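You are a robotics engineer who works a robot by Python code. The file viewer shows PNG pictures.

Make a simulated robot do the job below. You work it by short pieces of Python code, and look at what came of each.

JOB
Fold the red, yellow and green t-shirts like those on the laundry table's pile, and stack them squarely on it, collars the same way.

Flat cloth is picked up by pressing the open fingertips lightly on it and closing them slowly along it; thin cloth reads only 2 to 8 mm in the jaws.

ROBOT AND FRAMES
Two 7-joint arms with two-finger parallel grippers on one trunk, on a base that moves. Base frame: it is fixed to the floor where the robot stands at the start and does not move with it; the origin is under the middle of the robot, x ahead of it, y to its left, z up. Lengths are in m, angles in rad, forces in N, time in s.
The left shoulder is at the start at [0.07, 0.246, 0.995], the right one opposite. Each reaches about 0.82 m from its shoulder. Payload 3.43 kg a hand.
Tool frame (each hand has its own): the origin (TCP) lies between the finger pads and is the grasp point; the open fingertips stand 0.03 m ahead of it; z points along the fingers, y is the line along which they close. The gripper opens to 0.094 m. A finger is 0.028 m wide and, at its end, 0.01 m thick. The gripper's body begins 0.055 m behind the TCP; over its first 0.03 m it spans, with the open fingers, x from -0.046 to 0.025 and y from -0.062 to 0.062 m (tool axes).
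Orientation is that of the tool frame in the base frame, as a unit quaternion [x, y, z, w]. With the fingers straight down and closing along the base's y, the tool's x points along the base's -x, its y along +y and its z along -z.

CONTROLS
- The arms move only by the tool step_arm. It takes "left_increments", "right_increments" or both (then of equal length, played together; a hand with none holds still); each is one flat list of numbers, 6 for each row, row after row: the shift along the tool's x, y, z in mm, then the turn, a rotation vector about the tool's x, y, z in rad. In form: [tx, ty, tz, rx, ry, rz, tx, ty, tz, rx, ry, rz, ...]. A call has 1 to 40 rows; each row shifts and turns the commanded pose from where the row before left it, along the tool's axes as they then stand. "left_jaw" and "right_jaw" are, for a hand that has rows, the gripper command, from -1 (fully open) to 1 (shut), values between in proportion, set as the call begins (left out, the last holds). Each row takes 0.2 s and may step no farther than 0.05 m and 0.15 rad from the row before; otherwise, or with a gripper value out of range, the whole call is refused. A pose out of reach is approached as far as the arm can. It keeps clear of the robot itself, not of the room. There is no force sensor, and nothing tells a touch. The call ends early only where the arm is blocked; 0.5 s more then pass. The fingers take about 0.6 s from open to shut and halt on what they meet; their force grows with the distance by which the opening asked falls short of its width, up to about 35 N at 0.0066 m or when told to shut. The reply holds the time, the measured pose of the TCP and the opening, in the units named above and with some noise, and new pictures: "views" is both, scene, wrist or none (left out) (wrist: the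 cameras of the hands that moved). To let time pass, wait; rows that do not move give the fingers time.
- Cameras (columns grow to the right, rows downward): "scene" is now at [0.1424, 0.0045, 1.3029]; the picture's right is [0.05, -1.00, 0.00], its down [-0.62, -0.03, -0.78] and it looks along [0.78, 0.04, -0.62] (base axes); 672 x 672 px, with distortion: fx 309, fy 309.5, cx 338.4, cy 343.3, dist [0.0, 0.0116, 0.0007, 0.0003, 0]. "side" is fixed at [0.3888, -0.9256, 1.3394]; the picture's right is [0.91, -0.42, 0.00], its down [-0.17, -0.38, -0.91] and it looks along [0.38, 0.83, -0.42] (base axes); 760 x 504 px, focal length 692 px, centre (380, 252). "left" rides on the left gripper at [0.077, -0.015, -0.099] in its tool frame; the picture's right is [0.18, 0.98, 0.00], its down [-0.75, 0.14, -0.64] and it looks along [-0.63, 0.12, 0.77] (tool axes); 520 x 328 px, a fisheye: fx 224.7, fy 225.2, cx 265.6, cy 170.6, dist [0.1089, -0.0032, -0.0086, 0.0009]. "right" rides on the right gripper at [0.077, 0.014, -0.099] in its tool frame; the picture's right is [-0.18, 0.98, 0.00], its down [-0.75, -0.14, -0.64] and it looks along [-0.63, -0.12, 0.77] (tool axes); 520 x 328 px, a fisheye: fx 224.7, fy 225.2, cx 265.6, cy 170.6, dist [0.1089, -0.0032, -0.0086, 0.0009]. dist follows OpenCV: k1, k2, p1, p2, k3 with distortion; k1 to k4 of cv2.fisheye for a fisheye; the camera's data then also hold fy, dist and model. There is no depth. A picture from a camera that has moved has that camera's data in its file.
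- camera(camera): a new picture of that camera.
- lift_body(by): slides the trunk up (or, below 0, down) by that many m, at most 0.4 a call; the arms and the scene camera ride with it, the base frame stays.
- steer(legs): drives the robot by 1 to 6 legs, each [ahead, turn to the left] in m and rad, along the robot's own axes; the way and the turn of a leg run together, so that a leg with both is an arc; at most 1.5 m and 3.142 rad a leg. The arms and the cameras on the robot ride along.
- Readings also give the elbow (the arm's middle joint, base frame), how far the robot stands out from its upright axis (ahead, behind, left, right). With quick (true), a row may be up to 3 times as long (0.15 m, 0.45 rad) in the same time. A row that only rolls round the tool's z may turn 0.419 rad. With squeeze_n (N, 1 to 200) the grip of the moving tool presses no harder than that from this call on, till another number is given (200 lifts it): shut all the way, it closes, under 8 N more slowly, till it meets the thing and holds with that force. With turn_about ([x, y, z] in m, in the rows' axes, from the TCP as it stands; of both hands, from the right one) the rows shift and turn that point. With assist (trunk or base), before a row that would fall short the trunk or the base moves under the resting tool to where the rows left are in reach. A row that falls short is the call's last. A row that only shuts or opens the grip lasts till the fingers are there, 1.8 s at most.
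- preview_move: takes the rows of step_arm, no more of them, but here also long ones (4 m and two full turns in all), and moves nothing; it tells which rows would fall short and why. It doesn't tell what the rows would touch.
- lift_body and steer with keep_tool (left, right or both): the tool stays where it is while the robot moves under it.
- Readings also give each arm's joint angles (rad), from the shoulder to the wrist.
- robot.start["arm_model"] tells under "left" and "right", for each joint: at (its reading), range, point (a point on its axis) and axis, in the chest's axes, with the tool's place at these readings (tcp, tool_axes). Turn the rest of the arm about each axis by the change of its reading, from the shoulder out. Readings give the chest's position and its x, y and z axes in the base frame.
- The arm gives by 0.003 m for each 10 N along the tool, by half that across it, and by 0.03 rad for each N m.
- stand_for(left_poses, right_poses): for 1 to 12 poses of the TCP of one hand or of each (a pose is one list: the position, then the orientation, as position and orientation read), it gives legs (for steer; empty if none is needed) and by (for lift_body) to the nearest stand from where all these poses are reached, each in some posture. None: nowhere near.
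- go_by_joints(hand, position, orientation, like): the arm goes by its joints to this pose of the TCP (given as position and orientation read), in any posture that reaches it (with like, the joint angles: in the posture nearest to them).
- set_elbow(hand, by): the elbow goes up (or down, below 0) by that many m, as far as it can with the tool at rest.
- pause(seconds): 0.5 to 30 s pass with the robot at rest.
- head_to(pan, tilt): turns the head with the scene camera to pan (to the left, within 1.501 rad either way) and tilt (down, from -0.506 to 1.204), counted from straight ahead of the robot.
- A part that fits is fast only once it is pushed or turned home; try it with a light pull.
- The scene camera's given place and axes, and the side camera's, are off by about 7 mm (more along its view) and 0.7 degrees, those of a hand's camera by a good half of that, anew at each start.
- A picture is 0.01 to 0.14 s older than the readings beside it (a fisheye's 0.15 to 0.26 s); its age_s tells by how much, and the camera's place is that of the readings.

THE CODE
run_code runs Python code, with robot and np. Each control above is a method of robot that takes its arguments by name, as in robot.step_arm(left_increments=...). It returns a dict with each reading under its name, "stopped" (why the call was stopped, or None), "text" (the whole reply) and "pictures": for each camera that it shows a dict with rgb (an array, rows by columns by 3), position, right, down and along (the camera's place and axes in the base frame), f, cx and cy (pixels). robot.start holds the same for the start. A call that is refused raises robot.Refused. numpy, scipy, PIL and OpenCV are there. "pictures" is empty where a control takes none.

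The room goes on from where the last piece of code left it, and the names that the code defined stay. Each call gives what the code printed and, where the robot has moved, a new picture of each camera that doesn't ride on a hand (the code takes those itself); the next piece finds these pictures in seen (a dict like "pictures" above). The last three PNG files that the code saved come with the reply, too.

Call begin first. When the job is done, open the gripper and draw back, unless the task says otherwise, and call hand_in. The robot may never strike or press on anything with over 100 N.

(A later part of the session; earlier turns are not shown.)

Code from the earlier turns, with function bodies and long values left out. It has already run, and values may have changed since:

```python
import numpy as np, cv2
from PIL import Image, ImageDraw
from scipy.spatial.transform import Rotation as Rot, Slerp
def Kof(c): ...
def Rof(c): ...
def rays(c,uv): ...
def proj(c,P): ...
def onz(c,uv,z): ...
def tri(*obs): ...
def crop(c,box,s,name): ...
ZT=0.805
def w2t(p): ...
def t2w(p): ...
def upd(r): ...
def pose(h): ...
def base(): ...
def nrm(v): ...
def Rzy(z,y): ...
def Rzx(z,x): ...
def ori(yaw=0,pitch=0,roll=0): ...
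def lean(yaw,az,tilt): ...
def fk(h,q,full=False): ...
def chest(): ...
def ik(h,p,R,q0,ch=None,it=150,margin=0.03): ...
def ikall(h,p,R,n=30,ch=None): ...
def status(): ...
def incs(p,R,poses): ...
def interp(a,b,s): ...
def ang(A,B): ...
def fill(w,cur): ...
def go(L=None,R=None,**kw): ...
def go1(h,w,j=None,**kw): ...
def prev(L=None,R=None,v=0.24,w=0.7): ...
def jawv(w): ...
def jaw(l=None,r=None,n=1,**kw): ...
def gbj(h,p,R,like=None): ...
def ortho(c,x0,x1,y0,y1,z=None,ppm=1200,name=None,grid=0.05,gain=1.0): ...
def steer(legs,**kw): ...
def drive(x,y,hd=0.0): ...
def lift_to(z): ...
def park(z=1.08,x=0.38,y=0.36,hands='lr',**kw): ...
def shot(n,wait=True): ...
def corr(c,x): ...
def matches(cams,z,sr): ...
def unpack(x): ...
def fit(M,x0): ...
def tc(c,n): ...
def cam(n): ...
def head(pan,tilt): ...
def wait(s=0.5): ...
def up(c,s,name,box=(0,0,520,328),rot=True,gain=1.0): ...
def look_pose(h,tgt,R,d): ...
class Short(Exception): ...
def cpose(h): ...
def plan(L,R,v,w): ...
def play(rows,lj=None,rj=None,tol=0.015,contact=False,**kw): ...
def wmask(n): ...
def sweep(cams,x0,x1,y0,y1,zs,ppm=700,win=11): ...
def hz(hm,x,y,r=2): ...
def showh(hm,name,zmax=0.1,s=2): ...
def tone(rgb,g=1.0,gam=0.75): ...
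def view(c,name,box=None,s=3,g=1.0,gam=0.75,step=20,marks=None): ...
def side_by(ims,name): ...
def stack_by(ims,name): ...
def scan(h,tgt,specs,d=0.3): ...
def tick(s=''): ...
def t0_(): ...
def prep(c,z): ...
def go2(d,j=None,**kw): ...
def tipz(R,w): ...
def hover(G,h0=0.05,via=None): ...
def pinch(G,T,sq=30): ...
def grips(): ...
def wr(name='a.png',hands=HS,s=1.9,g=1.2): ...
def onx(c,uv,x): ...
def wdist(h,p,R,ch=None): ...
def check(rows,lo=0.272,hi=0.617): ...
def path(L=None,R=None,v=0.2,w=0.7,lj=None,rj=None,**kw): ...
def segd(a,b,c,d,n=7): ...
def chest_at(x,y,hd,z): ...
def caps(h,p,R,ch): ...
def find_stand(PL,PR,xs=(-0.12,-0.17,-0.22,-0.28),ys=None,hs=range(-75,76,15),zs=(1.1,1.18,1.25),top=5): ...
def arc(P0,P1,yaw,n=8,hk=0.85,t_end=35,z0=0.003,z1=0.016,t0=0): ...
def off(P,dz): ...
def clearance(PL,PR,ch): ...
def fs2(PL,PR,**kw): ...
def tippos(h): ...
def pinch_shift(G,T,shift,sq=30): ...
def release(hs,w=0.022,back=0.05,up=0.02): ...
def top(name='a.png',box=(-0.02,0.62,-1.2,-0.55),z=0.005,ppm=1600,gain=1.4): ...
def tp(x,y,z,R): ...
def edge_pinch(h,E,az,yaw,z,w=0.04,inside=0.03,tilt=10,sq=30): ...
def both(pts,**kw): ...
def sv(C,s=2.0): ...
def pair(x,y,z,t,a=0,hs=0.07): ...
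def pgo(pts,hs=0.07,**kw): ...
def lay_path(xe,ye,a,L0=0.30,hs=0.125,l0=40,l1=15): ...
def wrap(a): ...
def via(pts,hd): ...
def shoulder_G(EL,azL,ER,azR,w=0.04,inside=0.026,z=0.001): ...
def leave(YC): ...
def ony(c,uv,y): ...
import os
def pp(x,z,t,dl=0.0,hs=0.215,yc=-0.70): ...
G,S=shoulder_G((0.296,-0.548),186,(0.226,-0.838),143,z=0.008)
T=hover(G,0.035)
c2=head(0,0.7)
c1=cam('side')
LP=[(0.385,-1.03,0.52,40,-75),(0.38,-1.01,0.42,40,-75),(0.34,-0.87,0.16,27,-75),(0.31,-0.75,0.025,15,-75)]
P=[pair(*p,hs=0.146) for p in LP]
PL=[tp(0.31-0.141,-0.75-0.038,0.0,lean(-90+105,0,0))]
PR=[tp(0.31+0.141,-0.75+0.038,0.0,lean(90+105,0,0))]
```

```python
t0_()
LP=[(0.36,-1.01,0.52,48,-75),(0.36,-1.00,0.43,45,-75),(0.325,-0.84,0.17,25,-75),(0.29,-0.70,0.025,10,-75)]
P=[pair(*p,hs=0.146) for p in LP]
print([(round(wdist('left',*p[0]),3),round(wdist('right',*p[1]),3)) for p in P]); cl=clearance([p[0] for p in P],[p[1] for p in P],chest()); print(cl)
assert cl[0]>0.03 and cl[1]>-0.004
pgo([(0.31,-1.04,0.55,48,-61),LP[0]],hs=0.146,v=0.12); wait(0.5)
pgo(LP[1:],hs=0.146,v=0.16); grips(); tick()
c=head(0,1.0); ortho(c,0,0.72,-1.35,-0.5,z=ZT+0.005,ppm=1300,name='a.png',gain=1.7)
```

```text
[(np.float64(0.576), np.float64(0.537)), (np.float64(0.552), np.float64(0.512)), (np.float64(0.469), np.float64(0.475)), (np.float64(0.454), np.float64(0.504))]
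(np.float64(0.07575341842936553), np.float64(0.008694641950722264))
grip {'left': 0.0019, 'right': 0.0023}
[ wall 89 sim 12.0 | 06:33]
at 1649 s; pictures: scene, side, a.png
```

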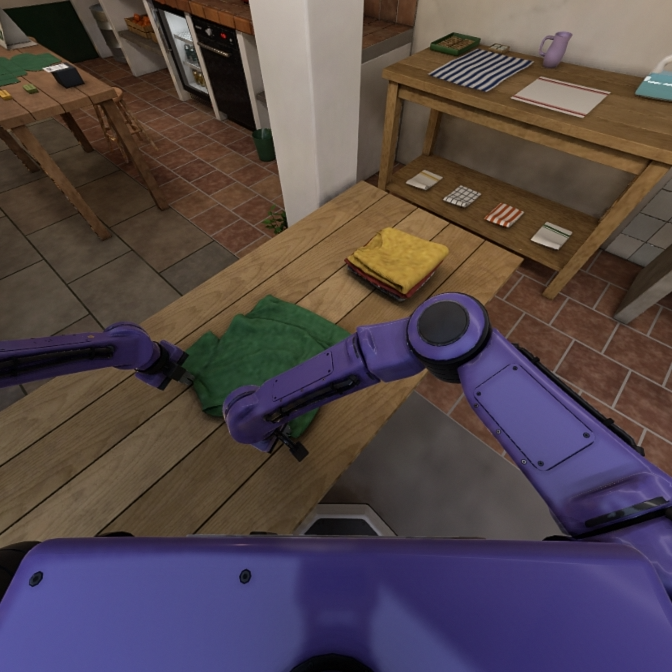

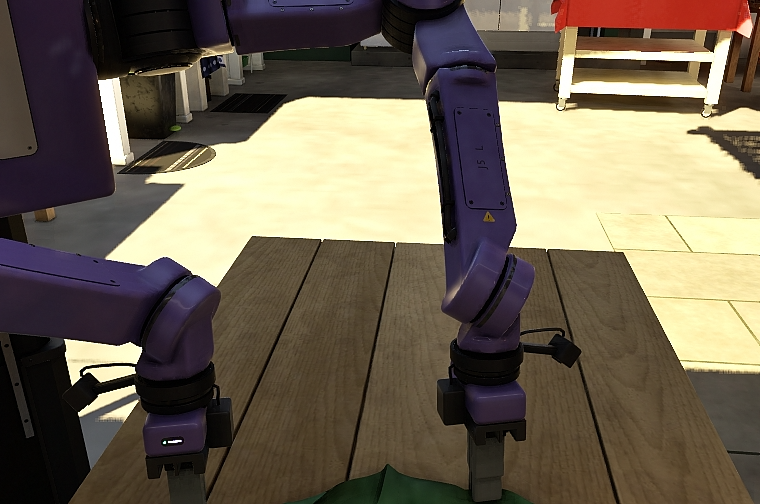

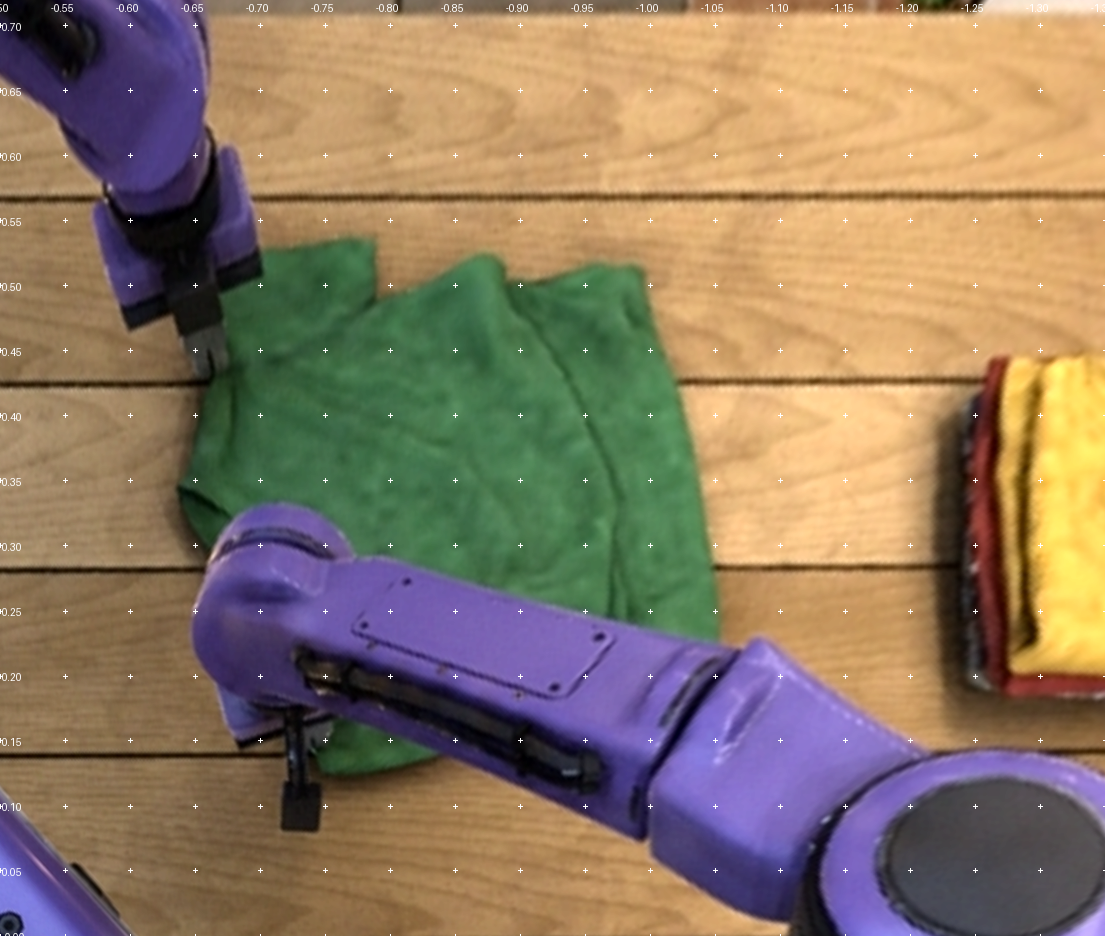

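```python
pgo([(0.29,-0.70,0.014,10,-75)],hs=0.146,v=0.08)
jaw(l=jawv(0.025),r=jawv(0.025),n=2)
pgo([(0.287,-0.69,0.06,10,-75),(0.28,-0.72,0.2,5,-70)],hs=0.146,v=0.18)
park_=lambda: go2({h:(np.r_[base()[:2]+Rot.from_euler('z',base()[2]).as_matrix()[:2,:2]@[0.42,sg*0.36],1.12],lean(np.degrees(base()[2])-sg*90,0,0)) for h,sg in(('left',1),('right',-1))},v=0.24,j={'left':-1,'right':-1})
park_()
c=cam('scene'); ortho(c,0.05,0.6,-1.15,-0.55,z=ZT+0.005,ppm=1900,name='a.png',gain=1.8)
```

```text
at 1656 s; pictures: scene, side, a.png
```

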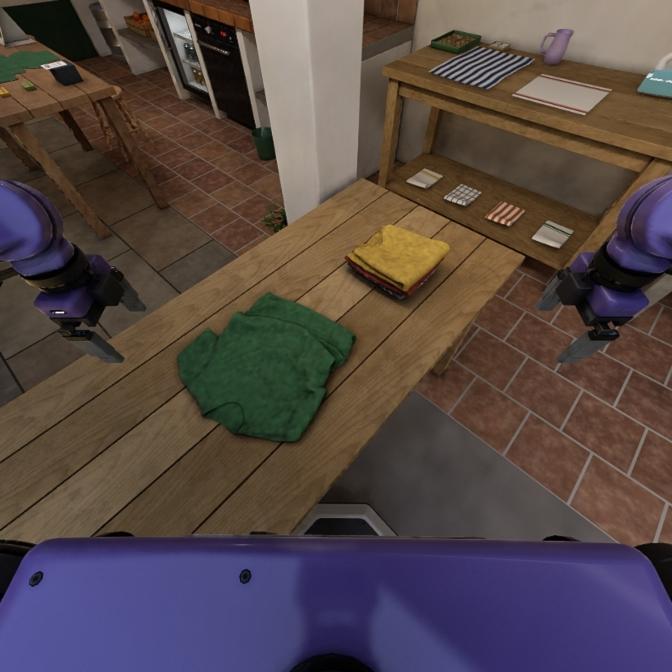

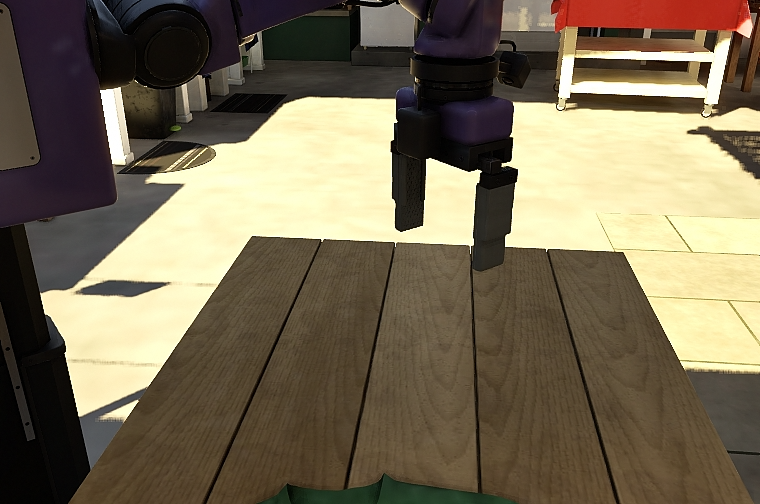

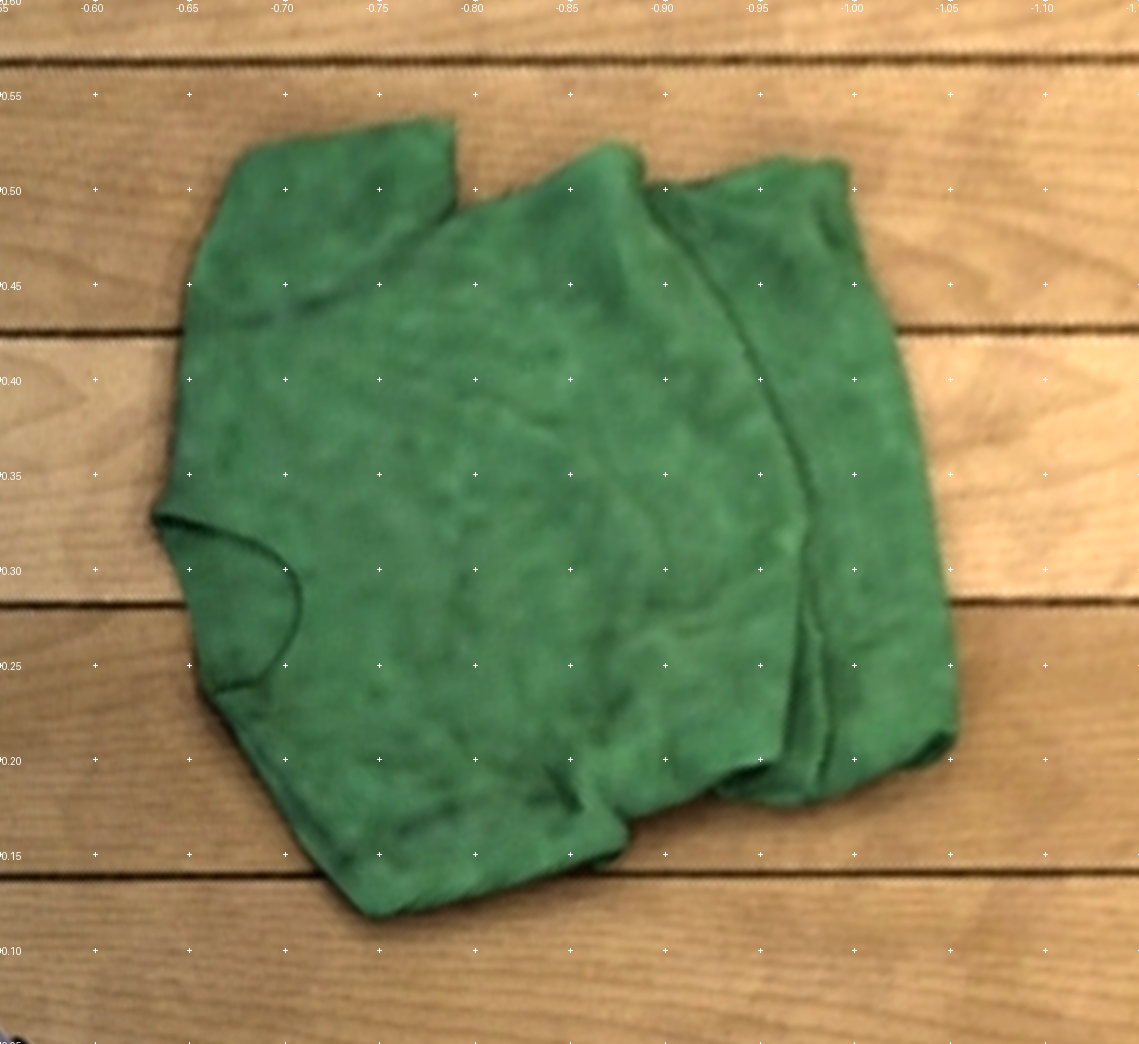

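```python
PL=[tp(0.167,-0.716,0.0,lean(37,0,0))]; PR=[tp(0.424,-0.653,0.0,lean(174,0,0))]
for st in [(-0.152,-1.0,60),(-0.152,-0.96,60),(-0.152,-0.92,60),(-0.15,-0.92,55),(-0.15,-0.88,55),(-0.16,-0.98,65)]:
    for z in (1.15,1.2):
        ch=chest_at(st[0],st[1],np.radians(st[2]),z); print(st,z,np.round(clearance(PL,PR,ch),3),round(wdist('left',*PL[0],ch),3),round(wdist('right',*PR[0],ch),3))
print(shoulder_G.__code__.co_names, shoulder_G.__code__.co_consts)
```

```text
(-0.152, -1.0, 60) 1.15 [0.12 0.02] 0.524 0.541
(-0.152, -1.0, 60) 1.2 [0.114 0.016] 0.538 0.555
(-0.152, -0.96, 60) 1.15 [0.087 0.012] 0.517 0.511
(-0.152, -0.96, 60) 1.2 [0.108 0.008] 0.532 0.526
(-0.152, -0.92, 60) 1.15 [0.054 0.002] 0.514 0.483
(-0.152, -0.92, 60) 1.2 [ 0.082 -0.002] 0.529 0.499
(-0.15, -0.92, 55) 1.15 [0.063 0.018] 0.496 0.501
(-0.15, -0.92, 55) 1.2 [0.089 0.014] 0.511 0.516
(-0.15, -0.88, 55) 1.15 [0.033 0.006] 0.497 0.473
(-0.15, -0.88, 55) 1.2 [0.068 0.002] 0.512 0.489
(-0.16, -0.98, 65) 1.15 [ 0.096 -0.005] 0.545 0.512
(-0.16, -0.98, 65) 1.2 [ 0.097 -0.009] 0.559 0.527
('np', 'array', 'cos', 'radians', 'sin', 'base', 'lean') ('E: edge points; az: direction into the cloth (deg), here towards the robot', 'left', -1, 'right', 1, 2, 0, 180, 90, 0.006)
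at 1656 s; pictures: none, as the robot has not moved
```

```python
t0_()
steer([[-0.16,0]]); via([(-0.28,-1.195),(-0.155,-0.995)],58); lift_to(1.2); tick()
c=head(0,1.05); ortho(c,0.05,0.6,-1.15,-0.55,z=ZT+0.005,ppm=1900,name='a.png',gain=1.8)
G,S=shoulder_G((0.163,-0.711),-53,(0.425,-0.647),-96)
print({h:(np.round(G[h][:2],3),G[h][2].round(2),G[h][3:]) for h in G},S)
```

```text
legs [[0.0, -0.732], [0.736, 0.0], [0.0, 2.578], [0.236, 0.0]]
base [-0.1463 -0.9989  0.987 ]
[ wall 25 sim 16.4 | 06:35]
{'left': (array([ 0.167, -0.716]), array([[-0.8, -0.6,  0. ],
       [-0.6,  0.8,  0. ],
       [ 0. ,  0. , -1. ]]), (0.04, 0.001)), 'right': (array([ 0.424, -0.653]), array([[ 0.99, -0.1 ,  0.  ],
       [-0.1 , -0.99,  0.  ],
       [ 0.  ,  0.  , -1.  ]]), (0.04, 0.001))} {'left': array([-0.0036,  0.0048]), 'right': array([0.0006, 0.006 ])}
at 1673 s; pictures: scene, side, a.png
```

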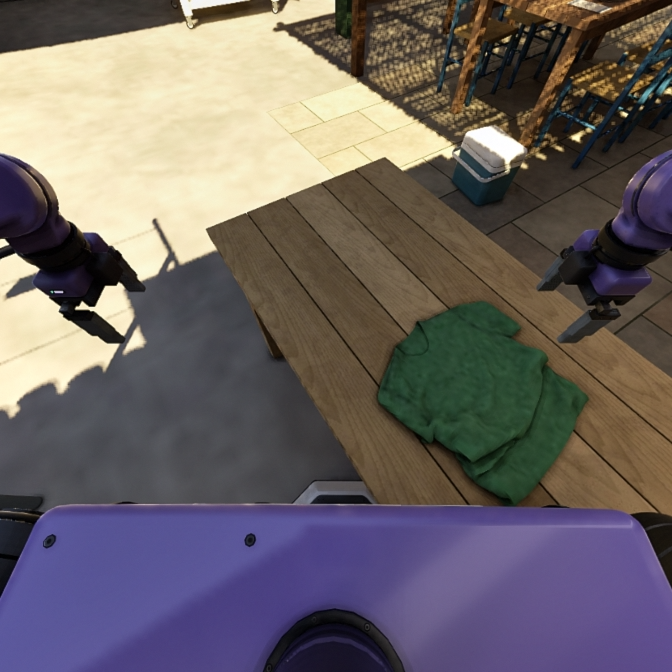

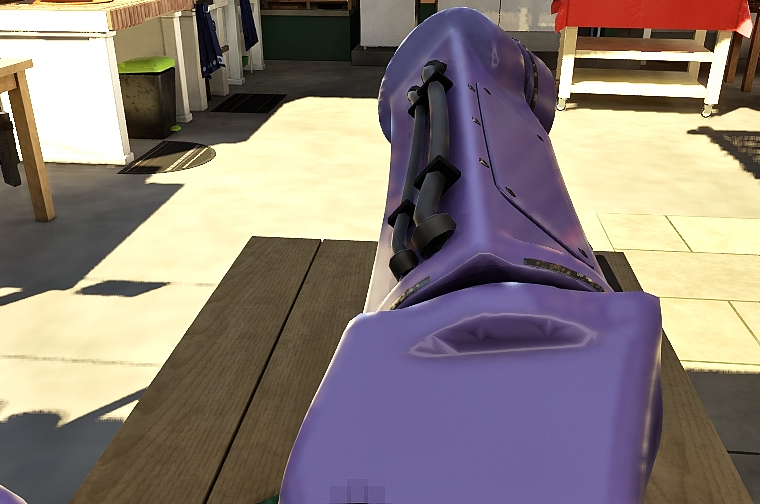

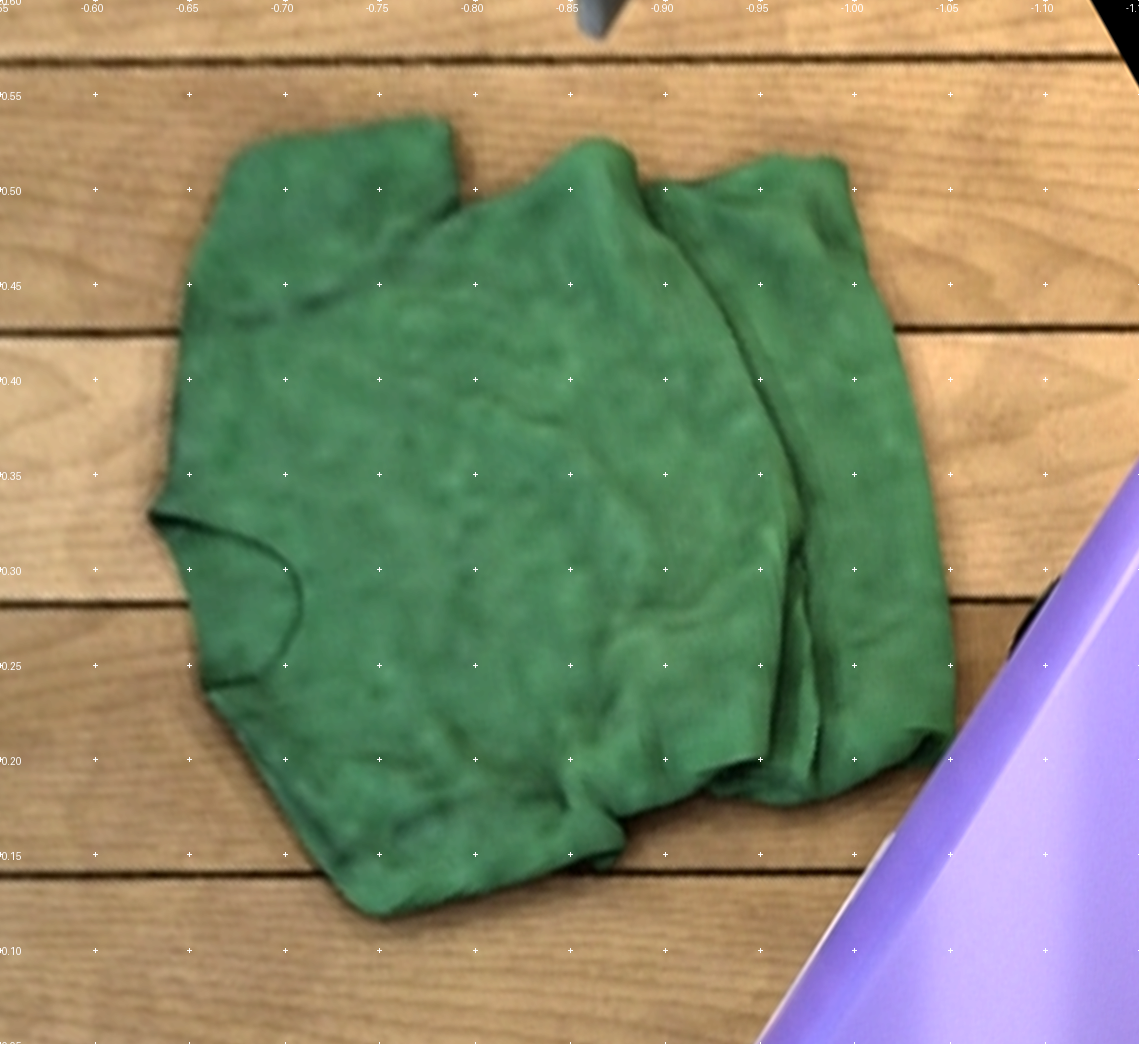

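```python
G,S=shoulder_G((0.161,-0.712),-54,(0.425,-0.647),-96)
T=hover(G,0.04,via=1.0)
C=wr('a.png',s=2.2,g=1.6)
ortho(C['left'],0.10,0.24,-0.79,-0.64,z=ZT+0.005,ppm=4000,name='t1.png',grid=0.02,gain=1.8)
ortho(C['right'],0.35,0.49,-0.73,-0.58,z=ZT+0.005,ppm=4000,name='t2.png',grid=0.02,gain=1.8)
side_by([Image.open('t1.png'),Image.open('t2.png')],'b.png'); os.remove('t1.png'); os.remove('t2.png')
```

```text
at 1678 s; pictures: scene, side, a.png, b.png
```

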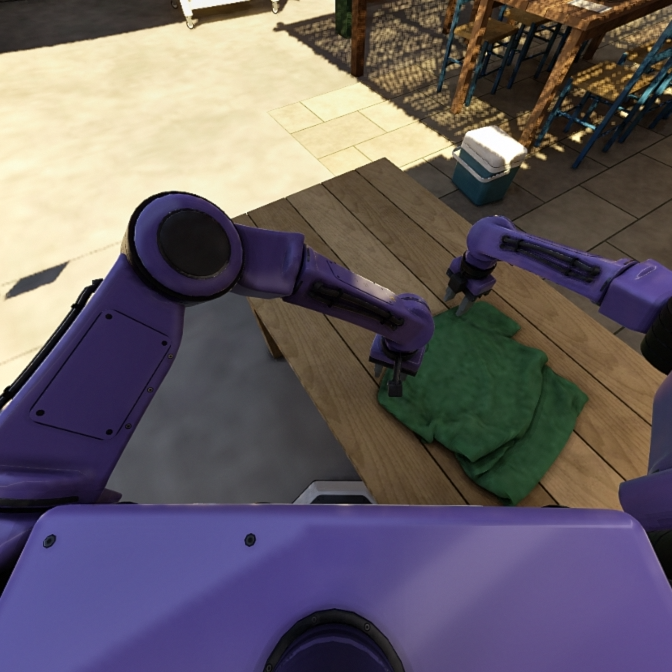

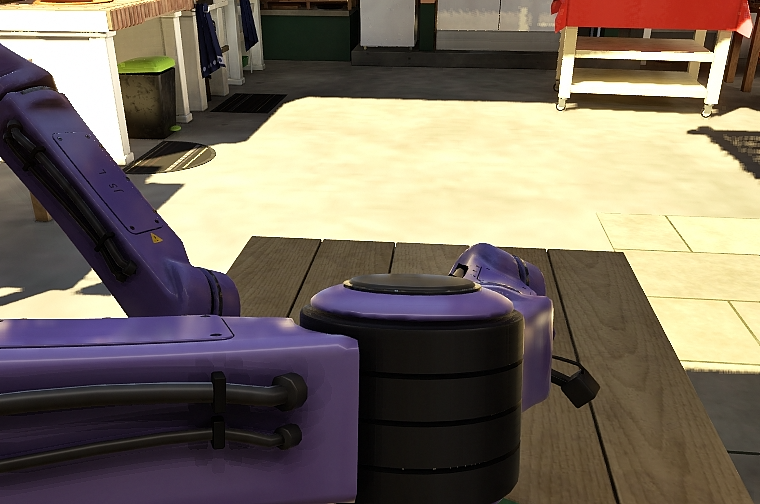

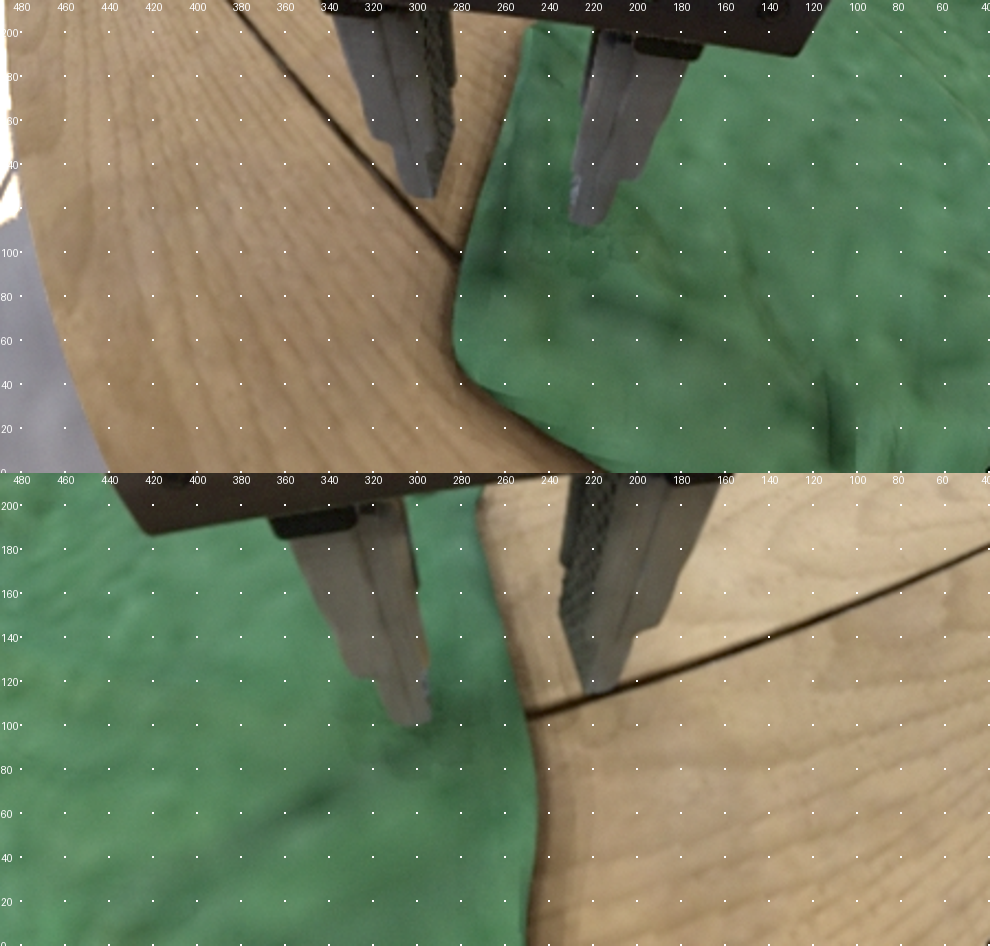

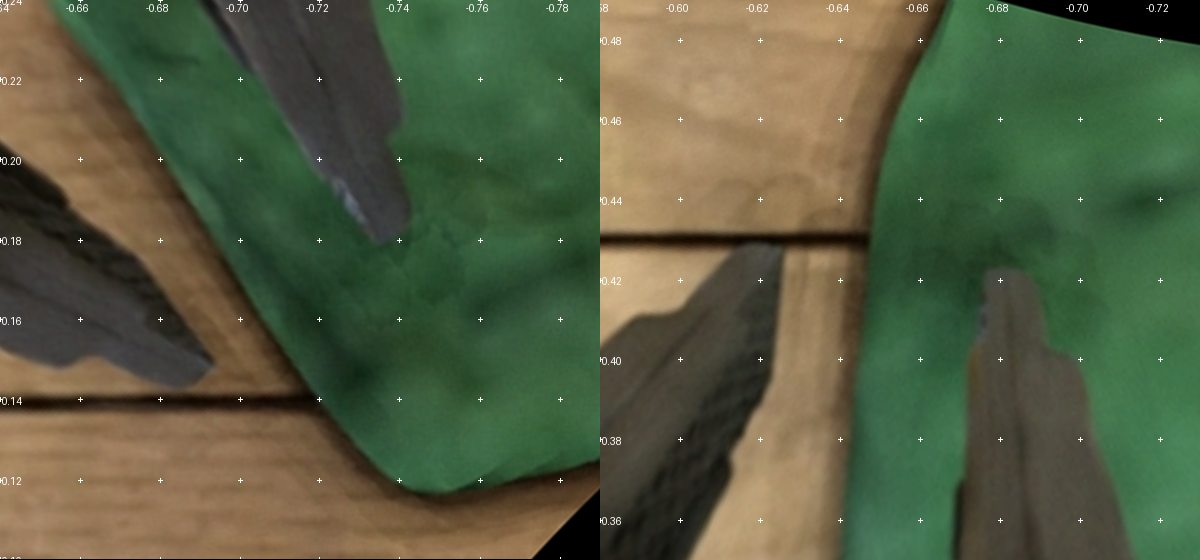

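```python
G,S=shoulder_G((0.159,-0.707),-55,(0.425,-0.647),-95)
T=hover(G,0.035)
pinch_shift(G,T,S)
go2({h:(T[h]+[0,0,0.08],G[h][2]) for h in G},v=0.12); grips()
C=wr('a.png',s=2.2,g=1.6); print(tippos('left'),tippos('right'))
```

```text
down {'left': array([ 0.0003, -0.0013,  0.0017]), 'right': array([-0.0007,  0.0014,  0.0005])}
grip {'left': 0.0026, 'right': 0.0024}
grip {'left': 0.0026, 'right': 0.0024}
[ 0.1627 -0.7109  0.8822] [ 0.4255 -0.6531  0.8789]
at 1684 s; pictures: scene, side, a.png
```

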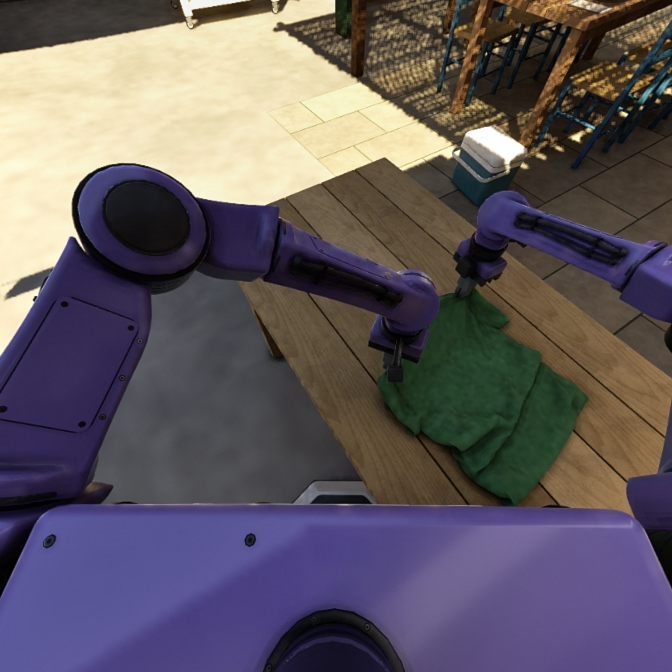

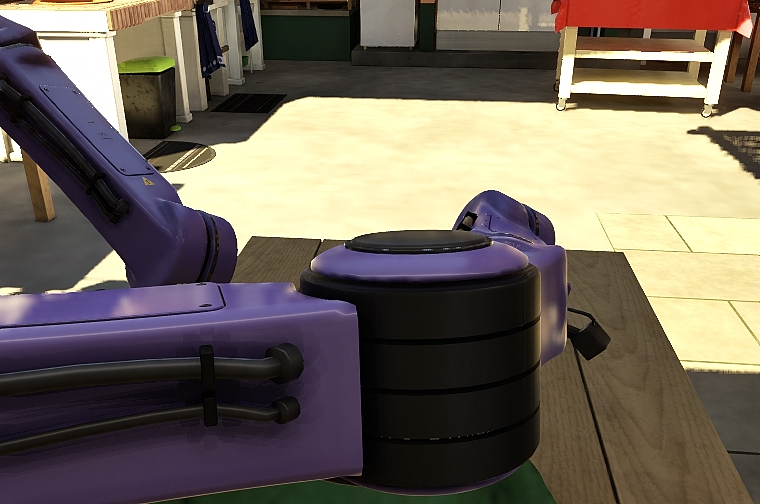

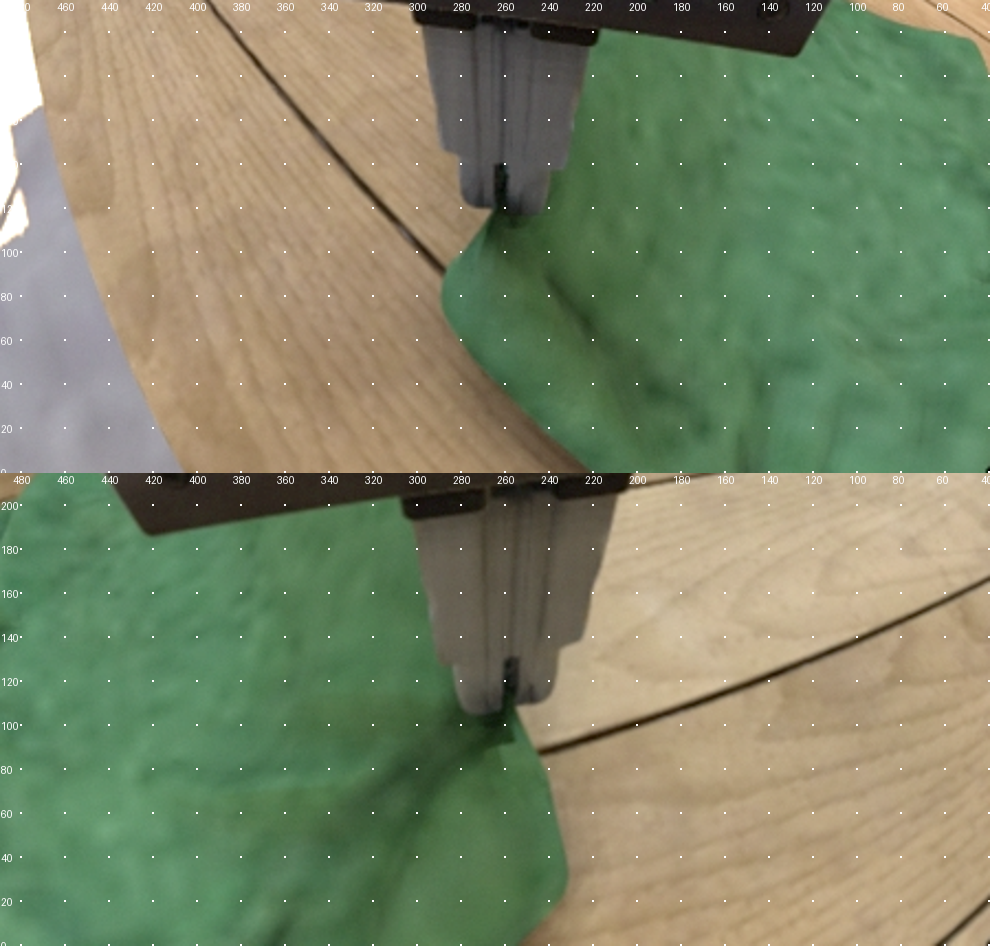

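```python
t0_()
LP=[(0.30,-0.70,0.24,14,97),(0.29,-0.66,0.40,30,80),(0.27,-0.58,0.50,45,62)]
P=[pair(*p,hs=0.138) for p in LP]
print([(round(wdist('left',*p[0]),3),round(wdist('right',*p[1]),3)) for p in P]); cl=clearance([p[0] for p in P],[p[1] for p in P],chest()); print(cl)
pgo(LP,hs=0.138,v=0.15); grips()
lift_to(1.26)
b=base(); hd=np.degrees(b[2]); pgo([(b[0]+0.69*np.cos(b[2]),b[1]+0.69*np.sin(b[2]),0.58,52,hd)],hs=0.141,v=0.12); grips(); tick()
c2=head(0,0.7); view(c2,'a.png',box=(190,170,490,440),s=3.5,g=2.0)
```

```text
[(np.float64(0.487), np.float64(0.483)), (np.float64(0.489), np.float64(0.455)), (np.float64(0.487), np.float64(0.442))]
(np.float64(0.11076389640368892), np.float64(0.022528979912091473))
grip {'left': 0.0026, 'right': 0.0024}
grip {'left': 0.0026, 'right': 0.0024}
[ wall 118 sim 9.1 | 06:39]
at 1694 s; pictures: scene, side, a.png
```

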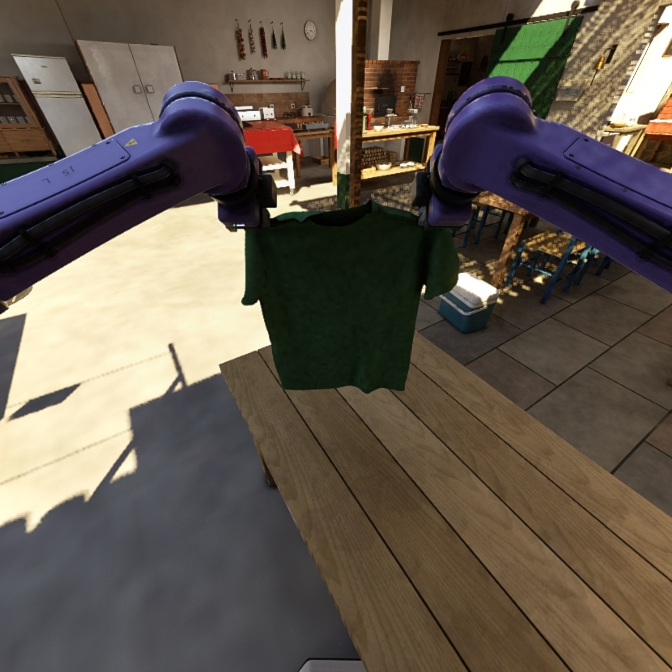

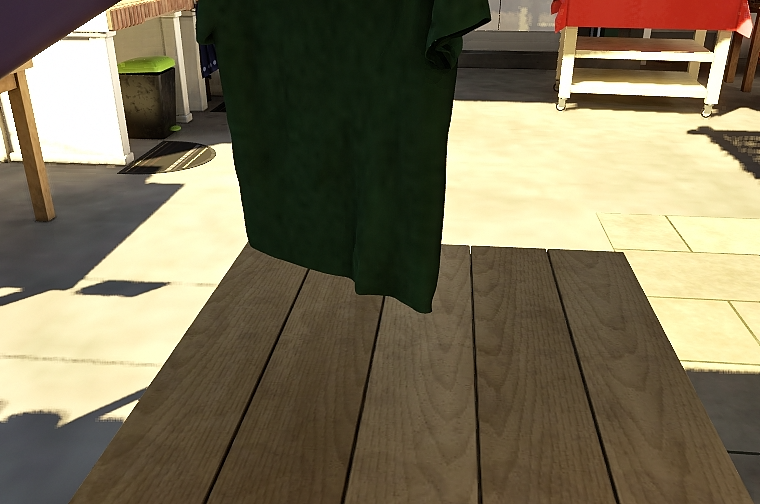

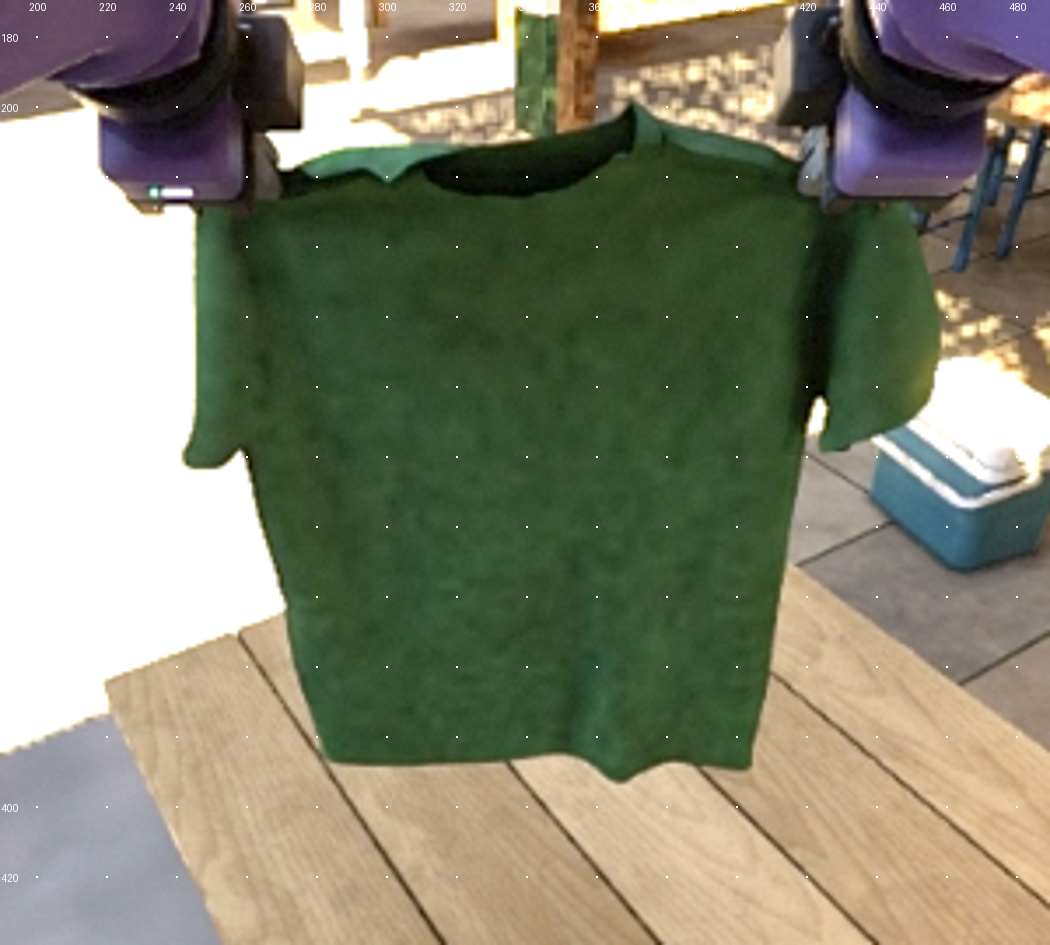

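```python
t0_()
b=base(); steer([[0,-b[2]],[-0.20,0]]); via([(-0.272,-0.90)],0); wait(1.0); grips(); tick()
YC=-0.90
pgo([(0.50,YC,0.54,57,0),(0.56,YC,0.49,60,0)],hs=0.142,v=0.10); wait(1.0)
c2=cam('scene'); view(c2,'a.png',box=(190,170,490,440),s=3.5,g=2.0); tick()
```

```text
legs [[0.0, 0.91], [0.123, 0.0], [0.0, -0.919]]
base [-0.2723 -0.9006 -0.005 ]
grip {'left': 0.0026, 'right': 0.0023}
[ wall 379 sim 14.1 | 06:46]
[ wall 71 sim 3.6 | 06:47]
at 1712 s; pictures: scene, side, a.png
```

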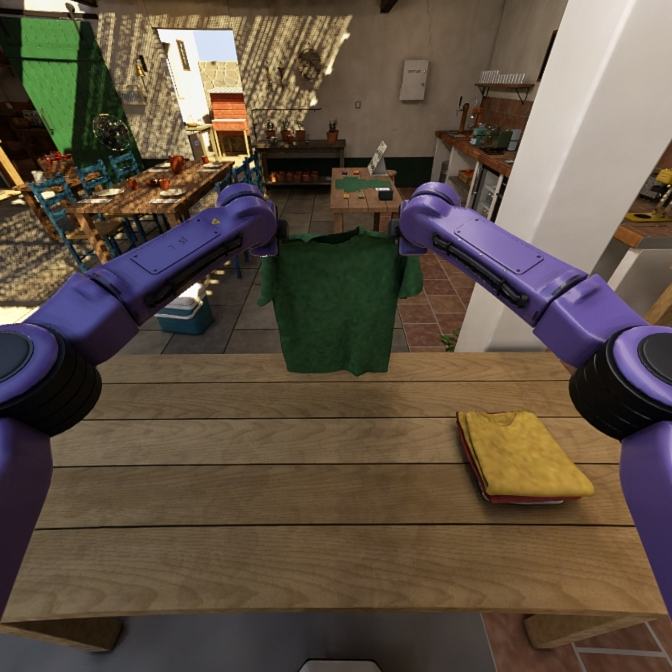

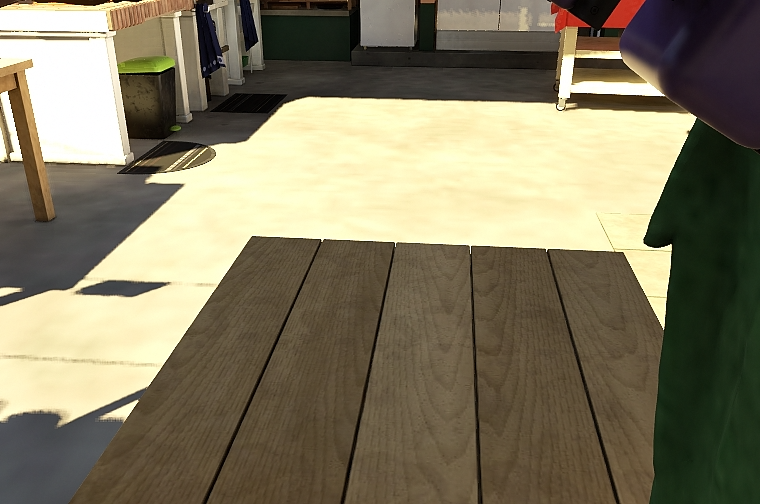

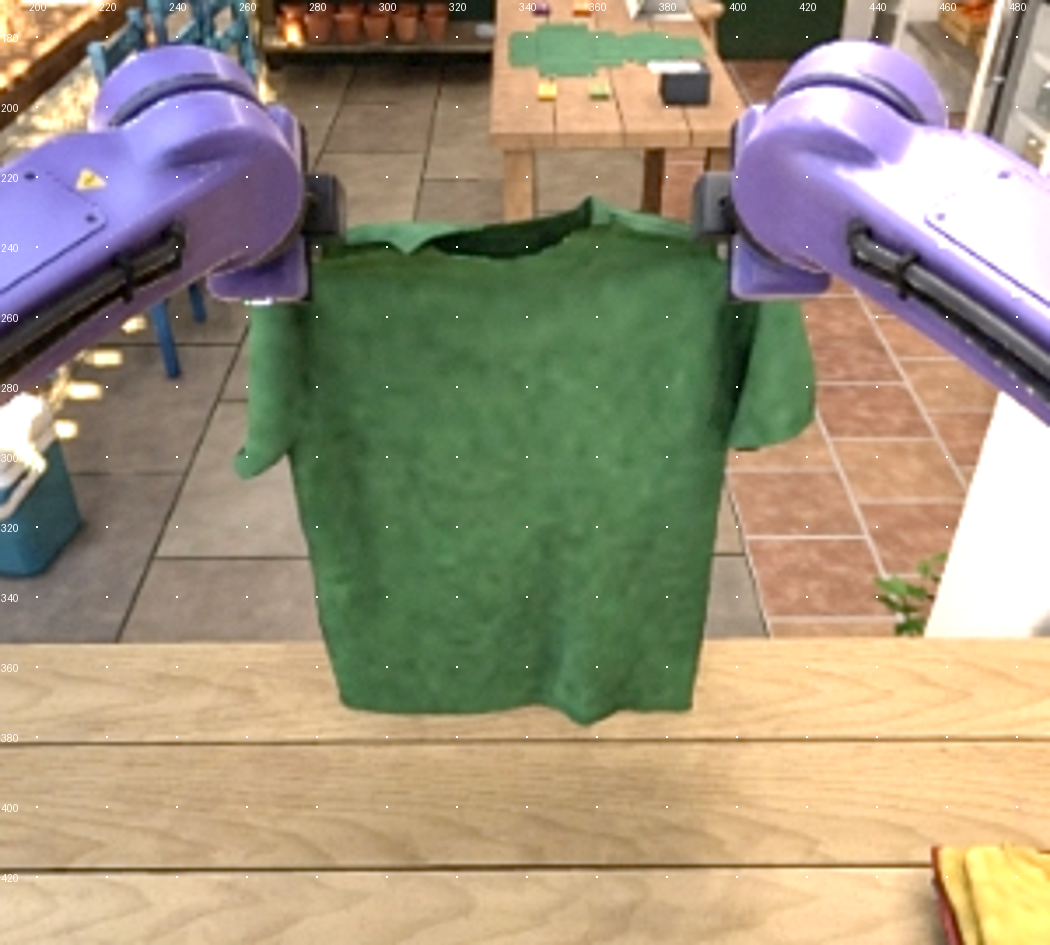

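```python
t0_()
pgo([(0.54,YC,0.42,58,0),(0.29,YC,0.17,45,0),(0.21,YC,0.125,45,0)],hs=0.142,v=0.16)
c=head(0,1.1); ortho(c,0,0.72,YC-0.4,YC+0.4,z=ZT+0.005,ppm=1300,name='a.png',gain=1.7); tick()
```

```text
[ wall 125 sim 7.2 | 06:49]
at 1719 s; pictures: scene, side, a.png
```

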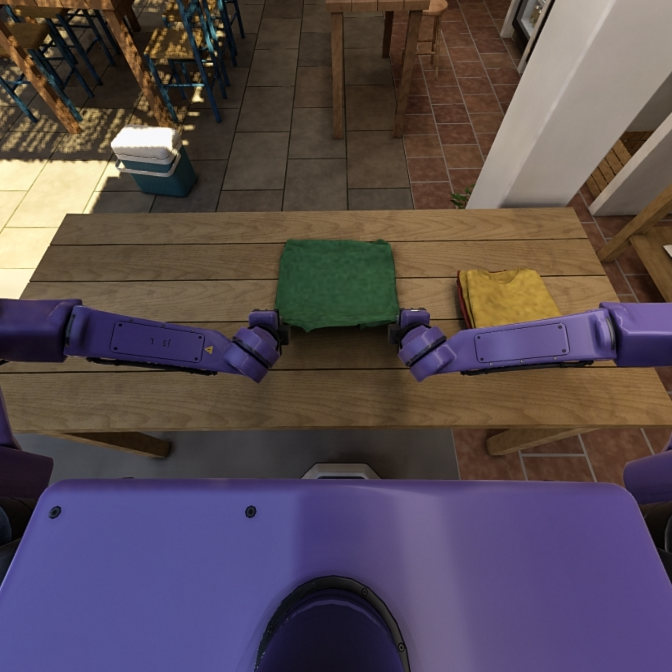

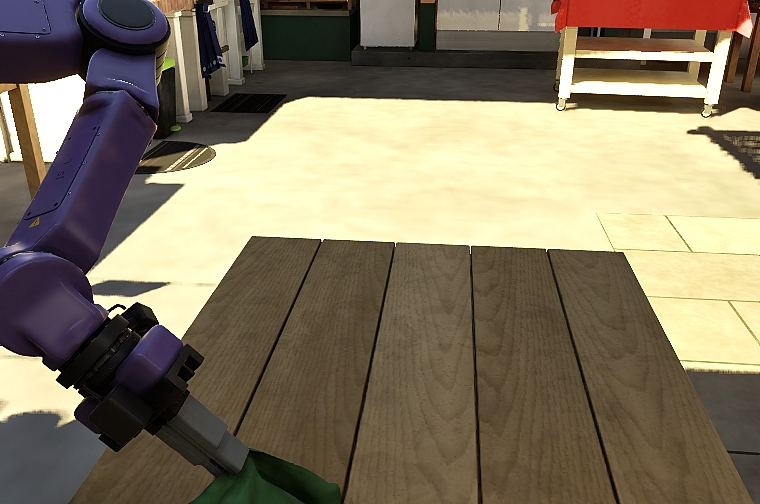

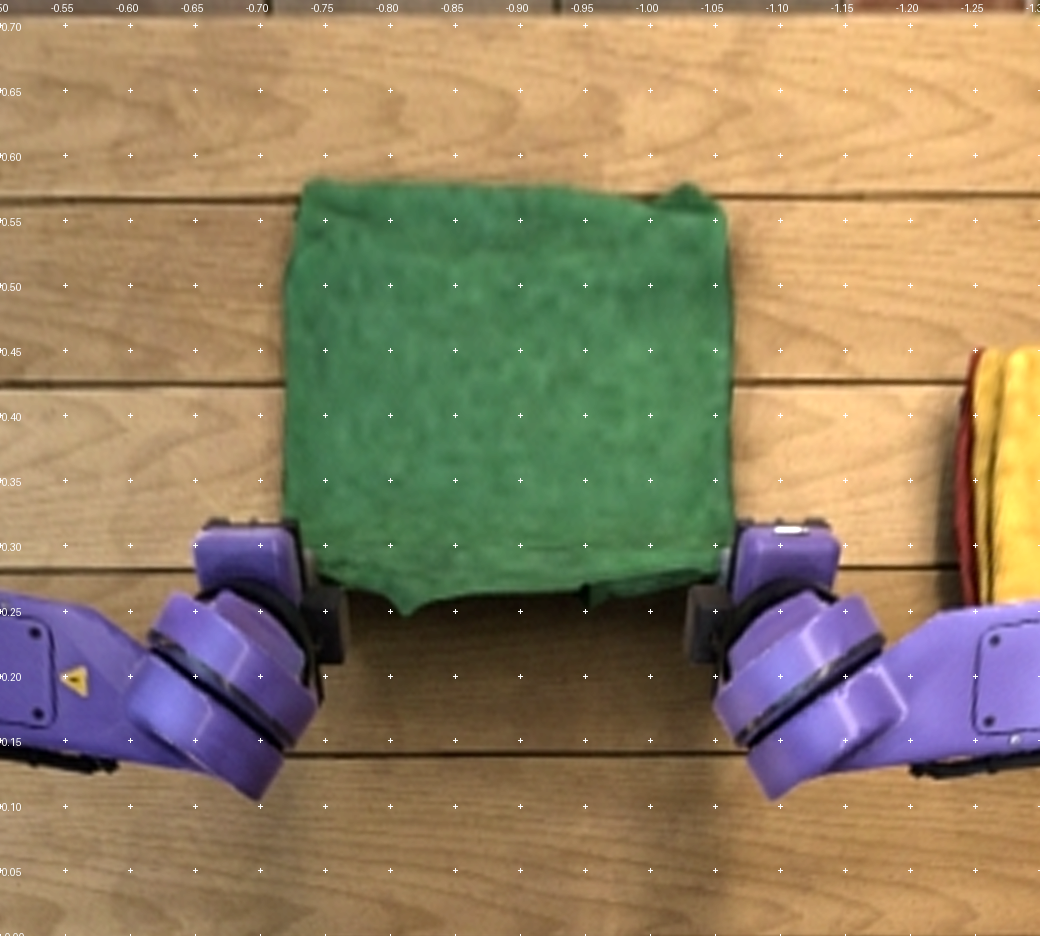

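```python
t0_()
P=[pair(0.205,YC,0.09,45,0,hs=0.108),pair(0.15,YC,0.07,42,0,hs=0.108),pair(0.11,YC,0.045,38,0,hs=0.108),pair(0.072,YC,0.02,35,0,hs=0.146)]
path(L=[p[0] for p in P],R=[p[1] for p in P],v=0.12); grips()
jaw(l=jawv(0.025),r=jawv(0.025),n=2); leave(YC); tick()
c=top('a.png',box=(-0.02,0.62,YC-0.33,YC+0.33),gain=1.8)
```

```text
grip {'left': 0.0026, 'right': 0.0023}
[ wall 59 sim 7.8 | 06:51]
at 1727 s; pictures: scene, side, a.png
```

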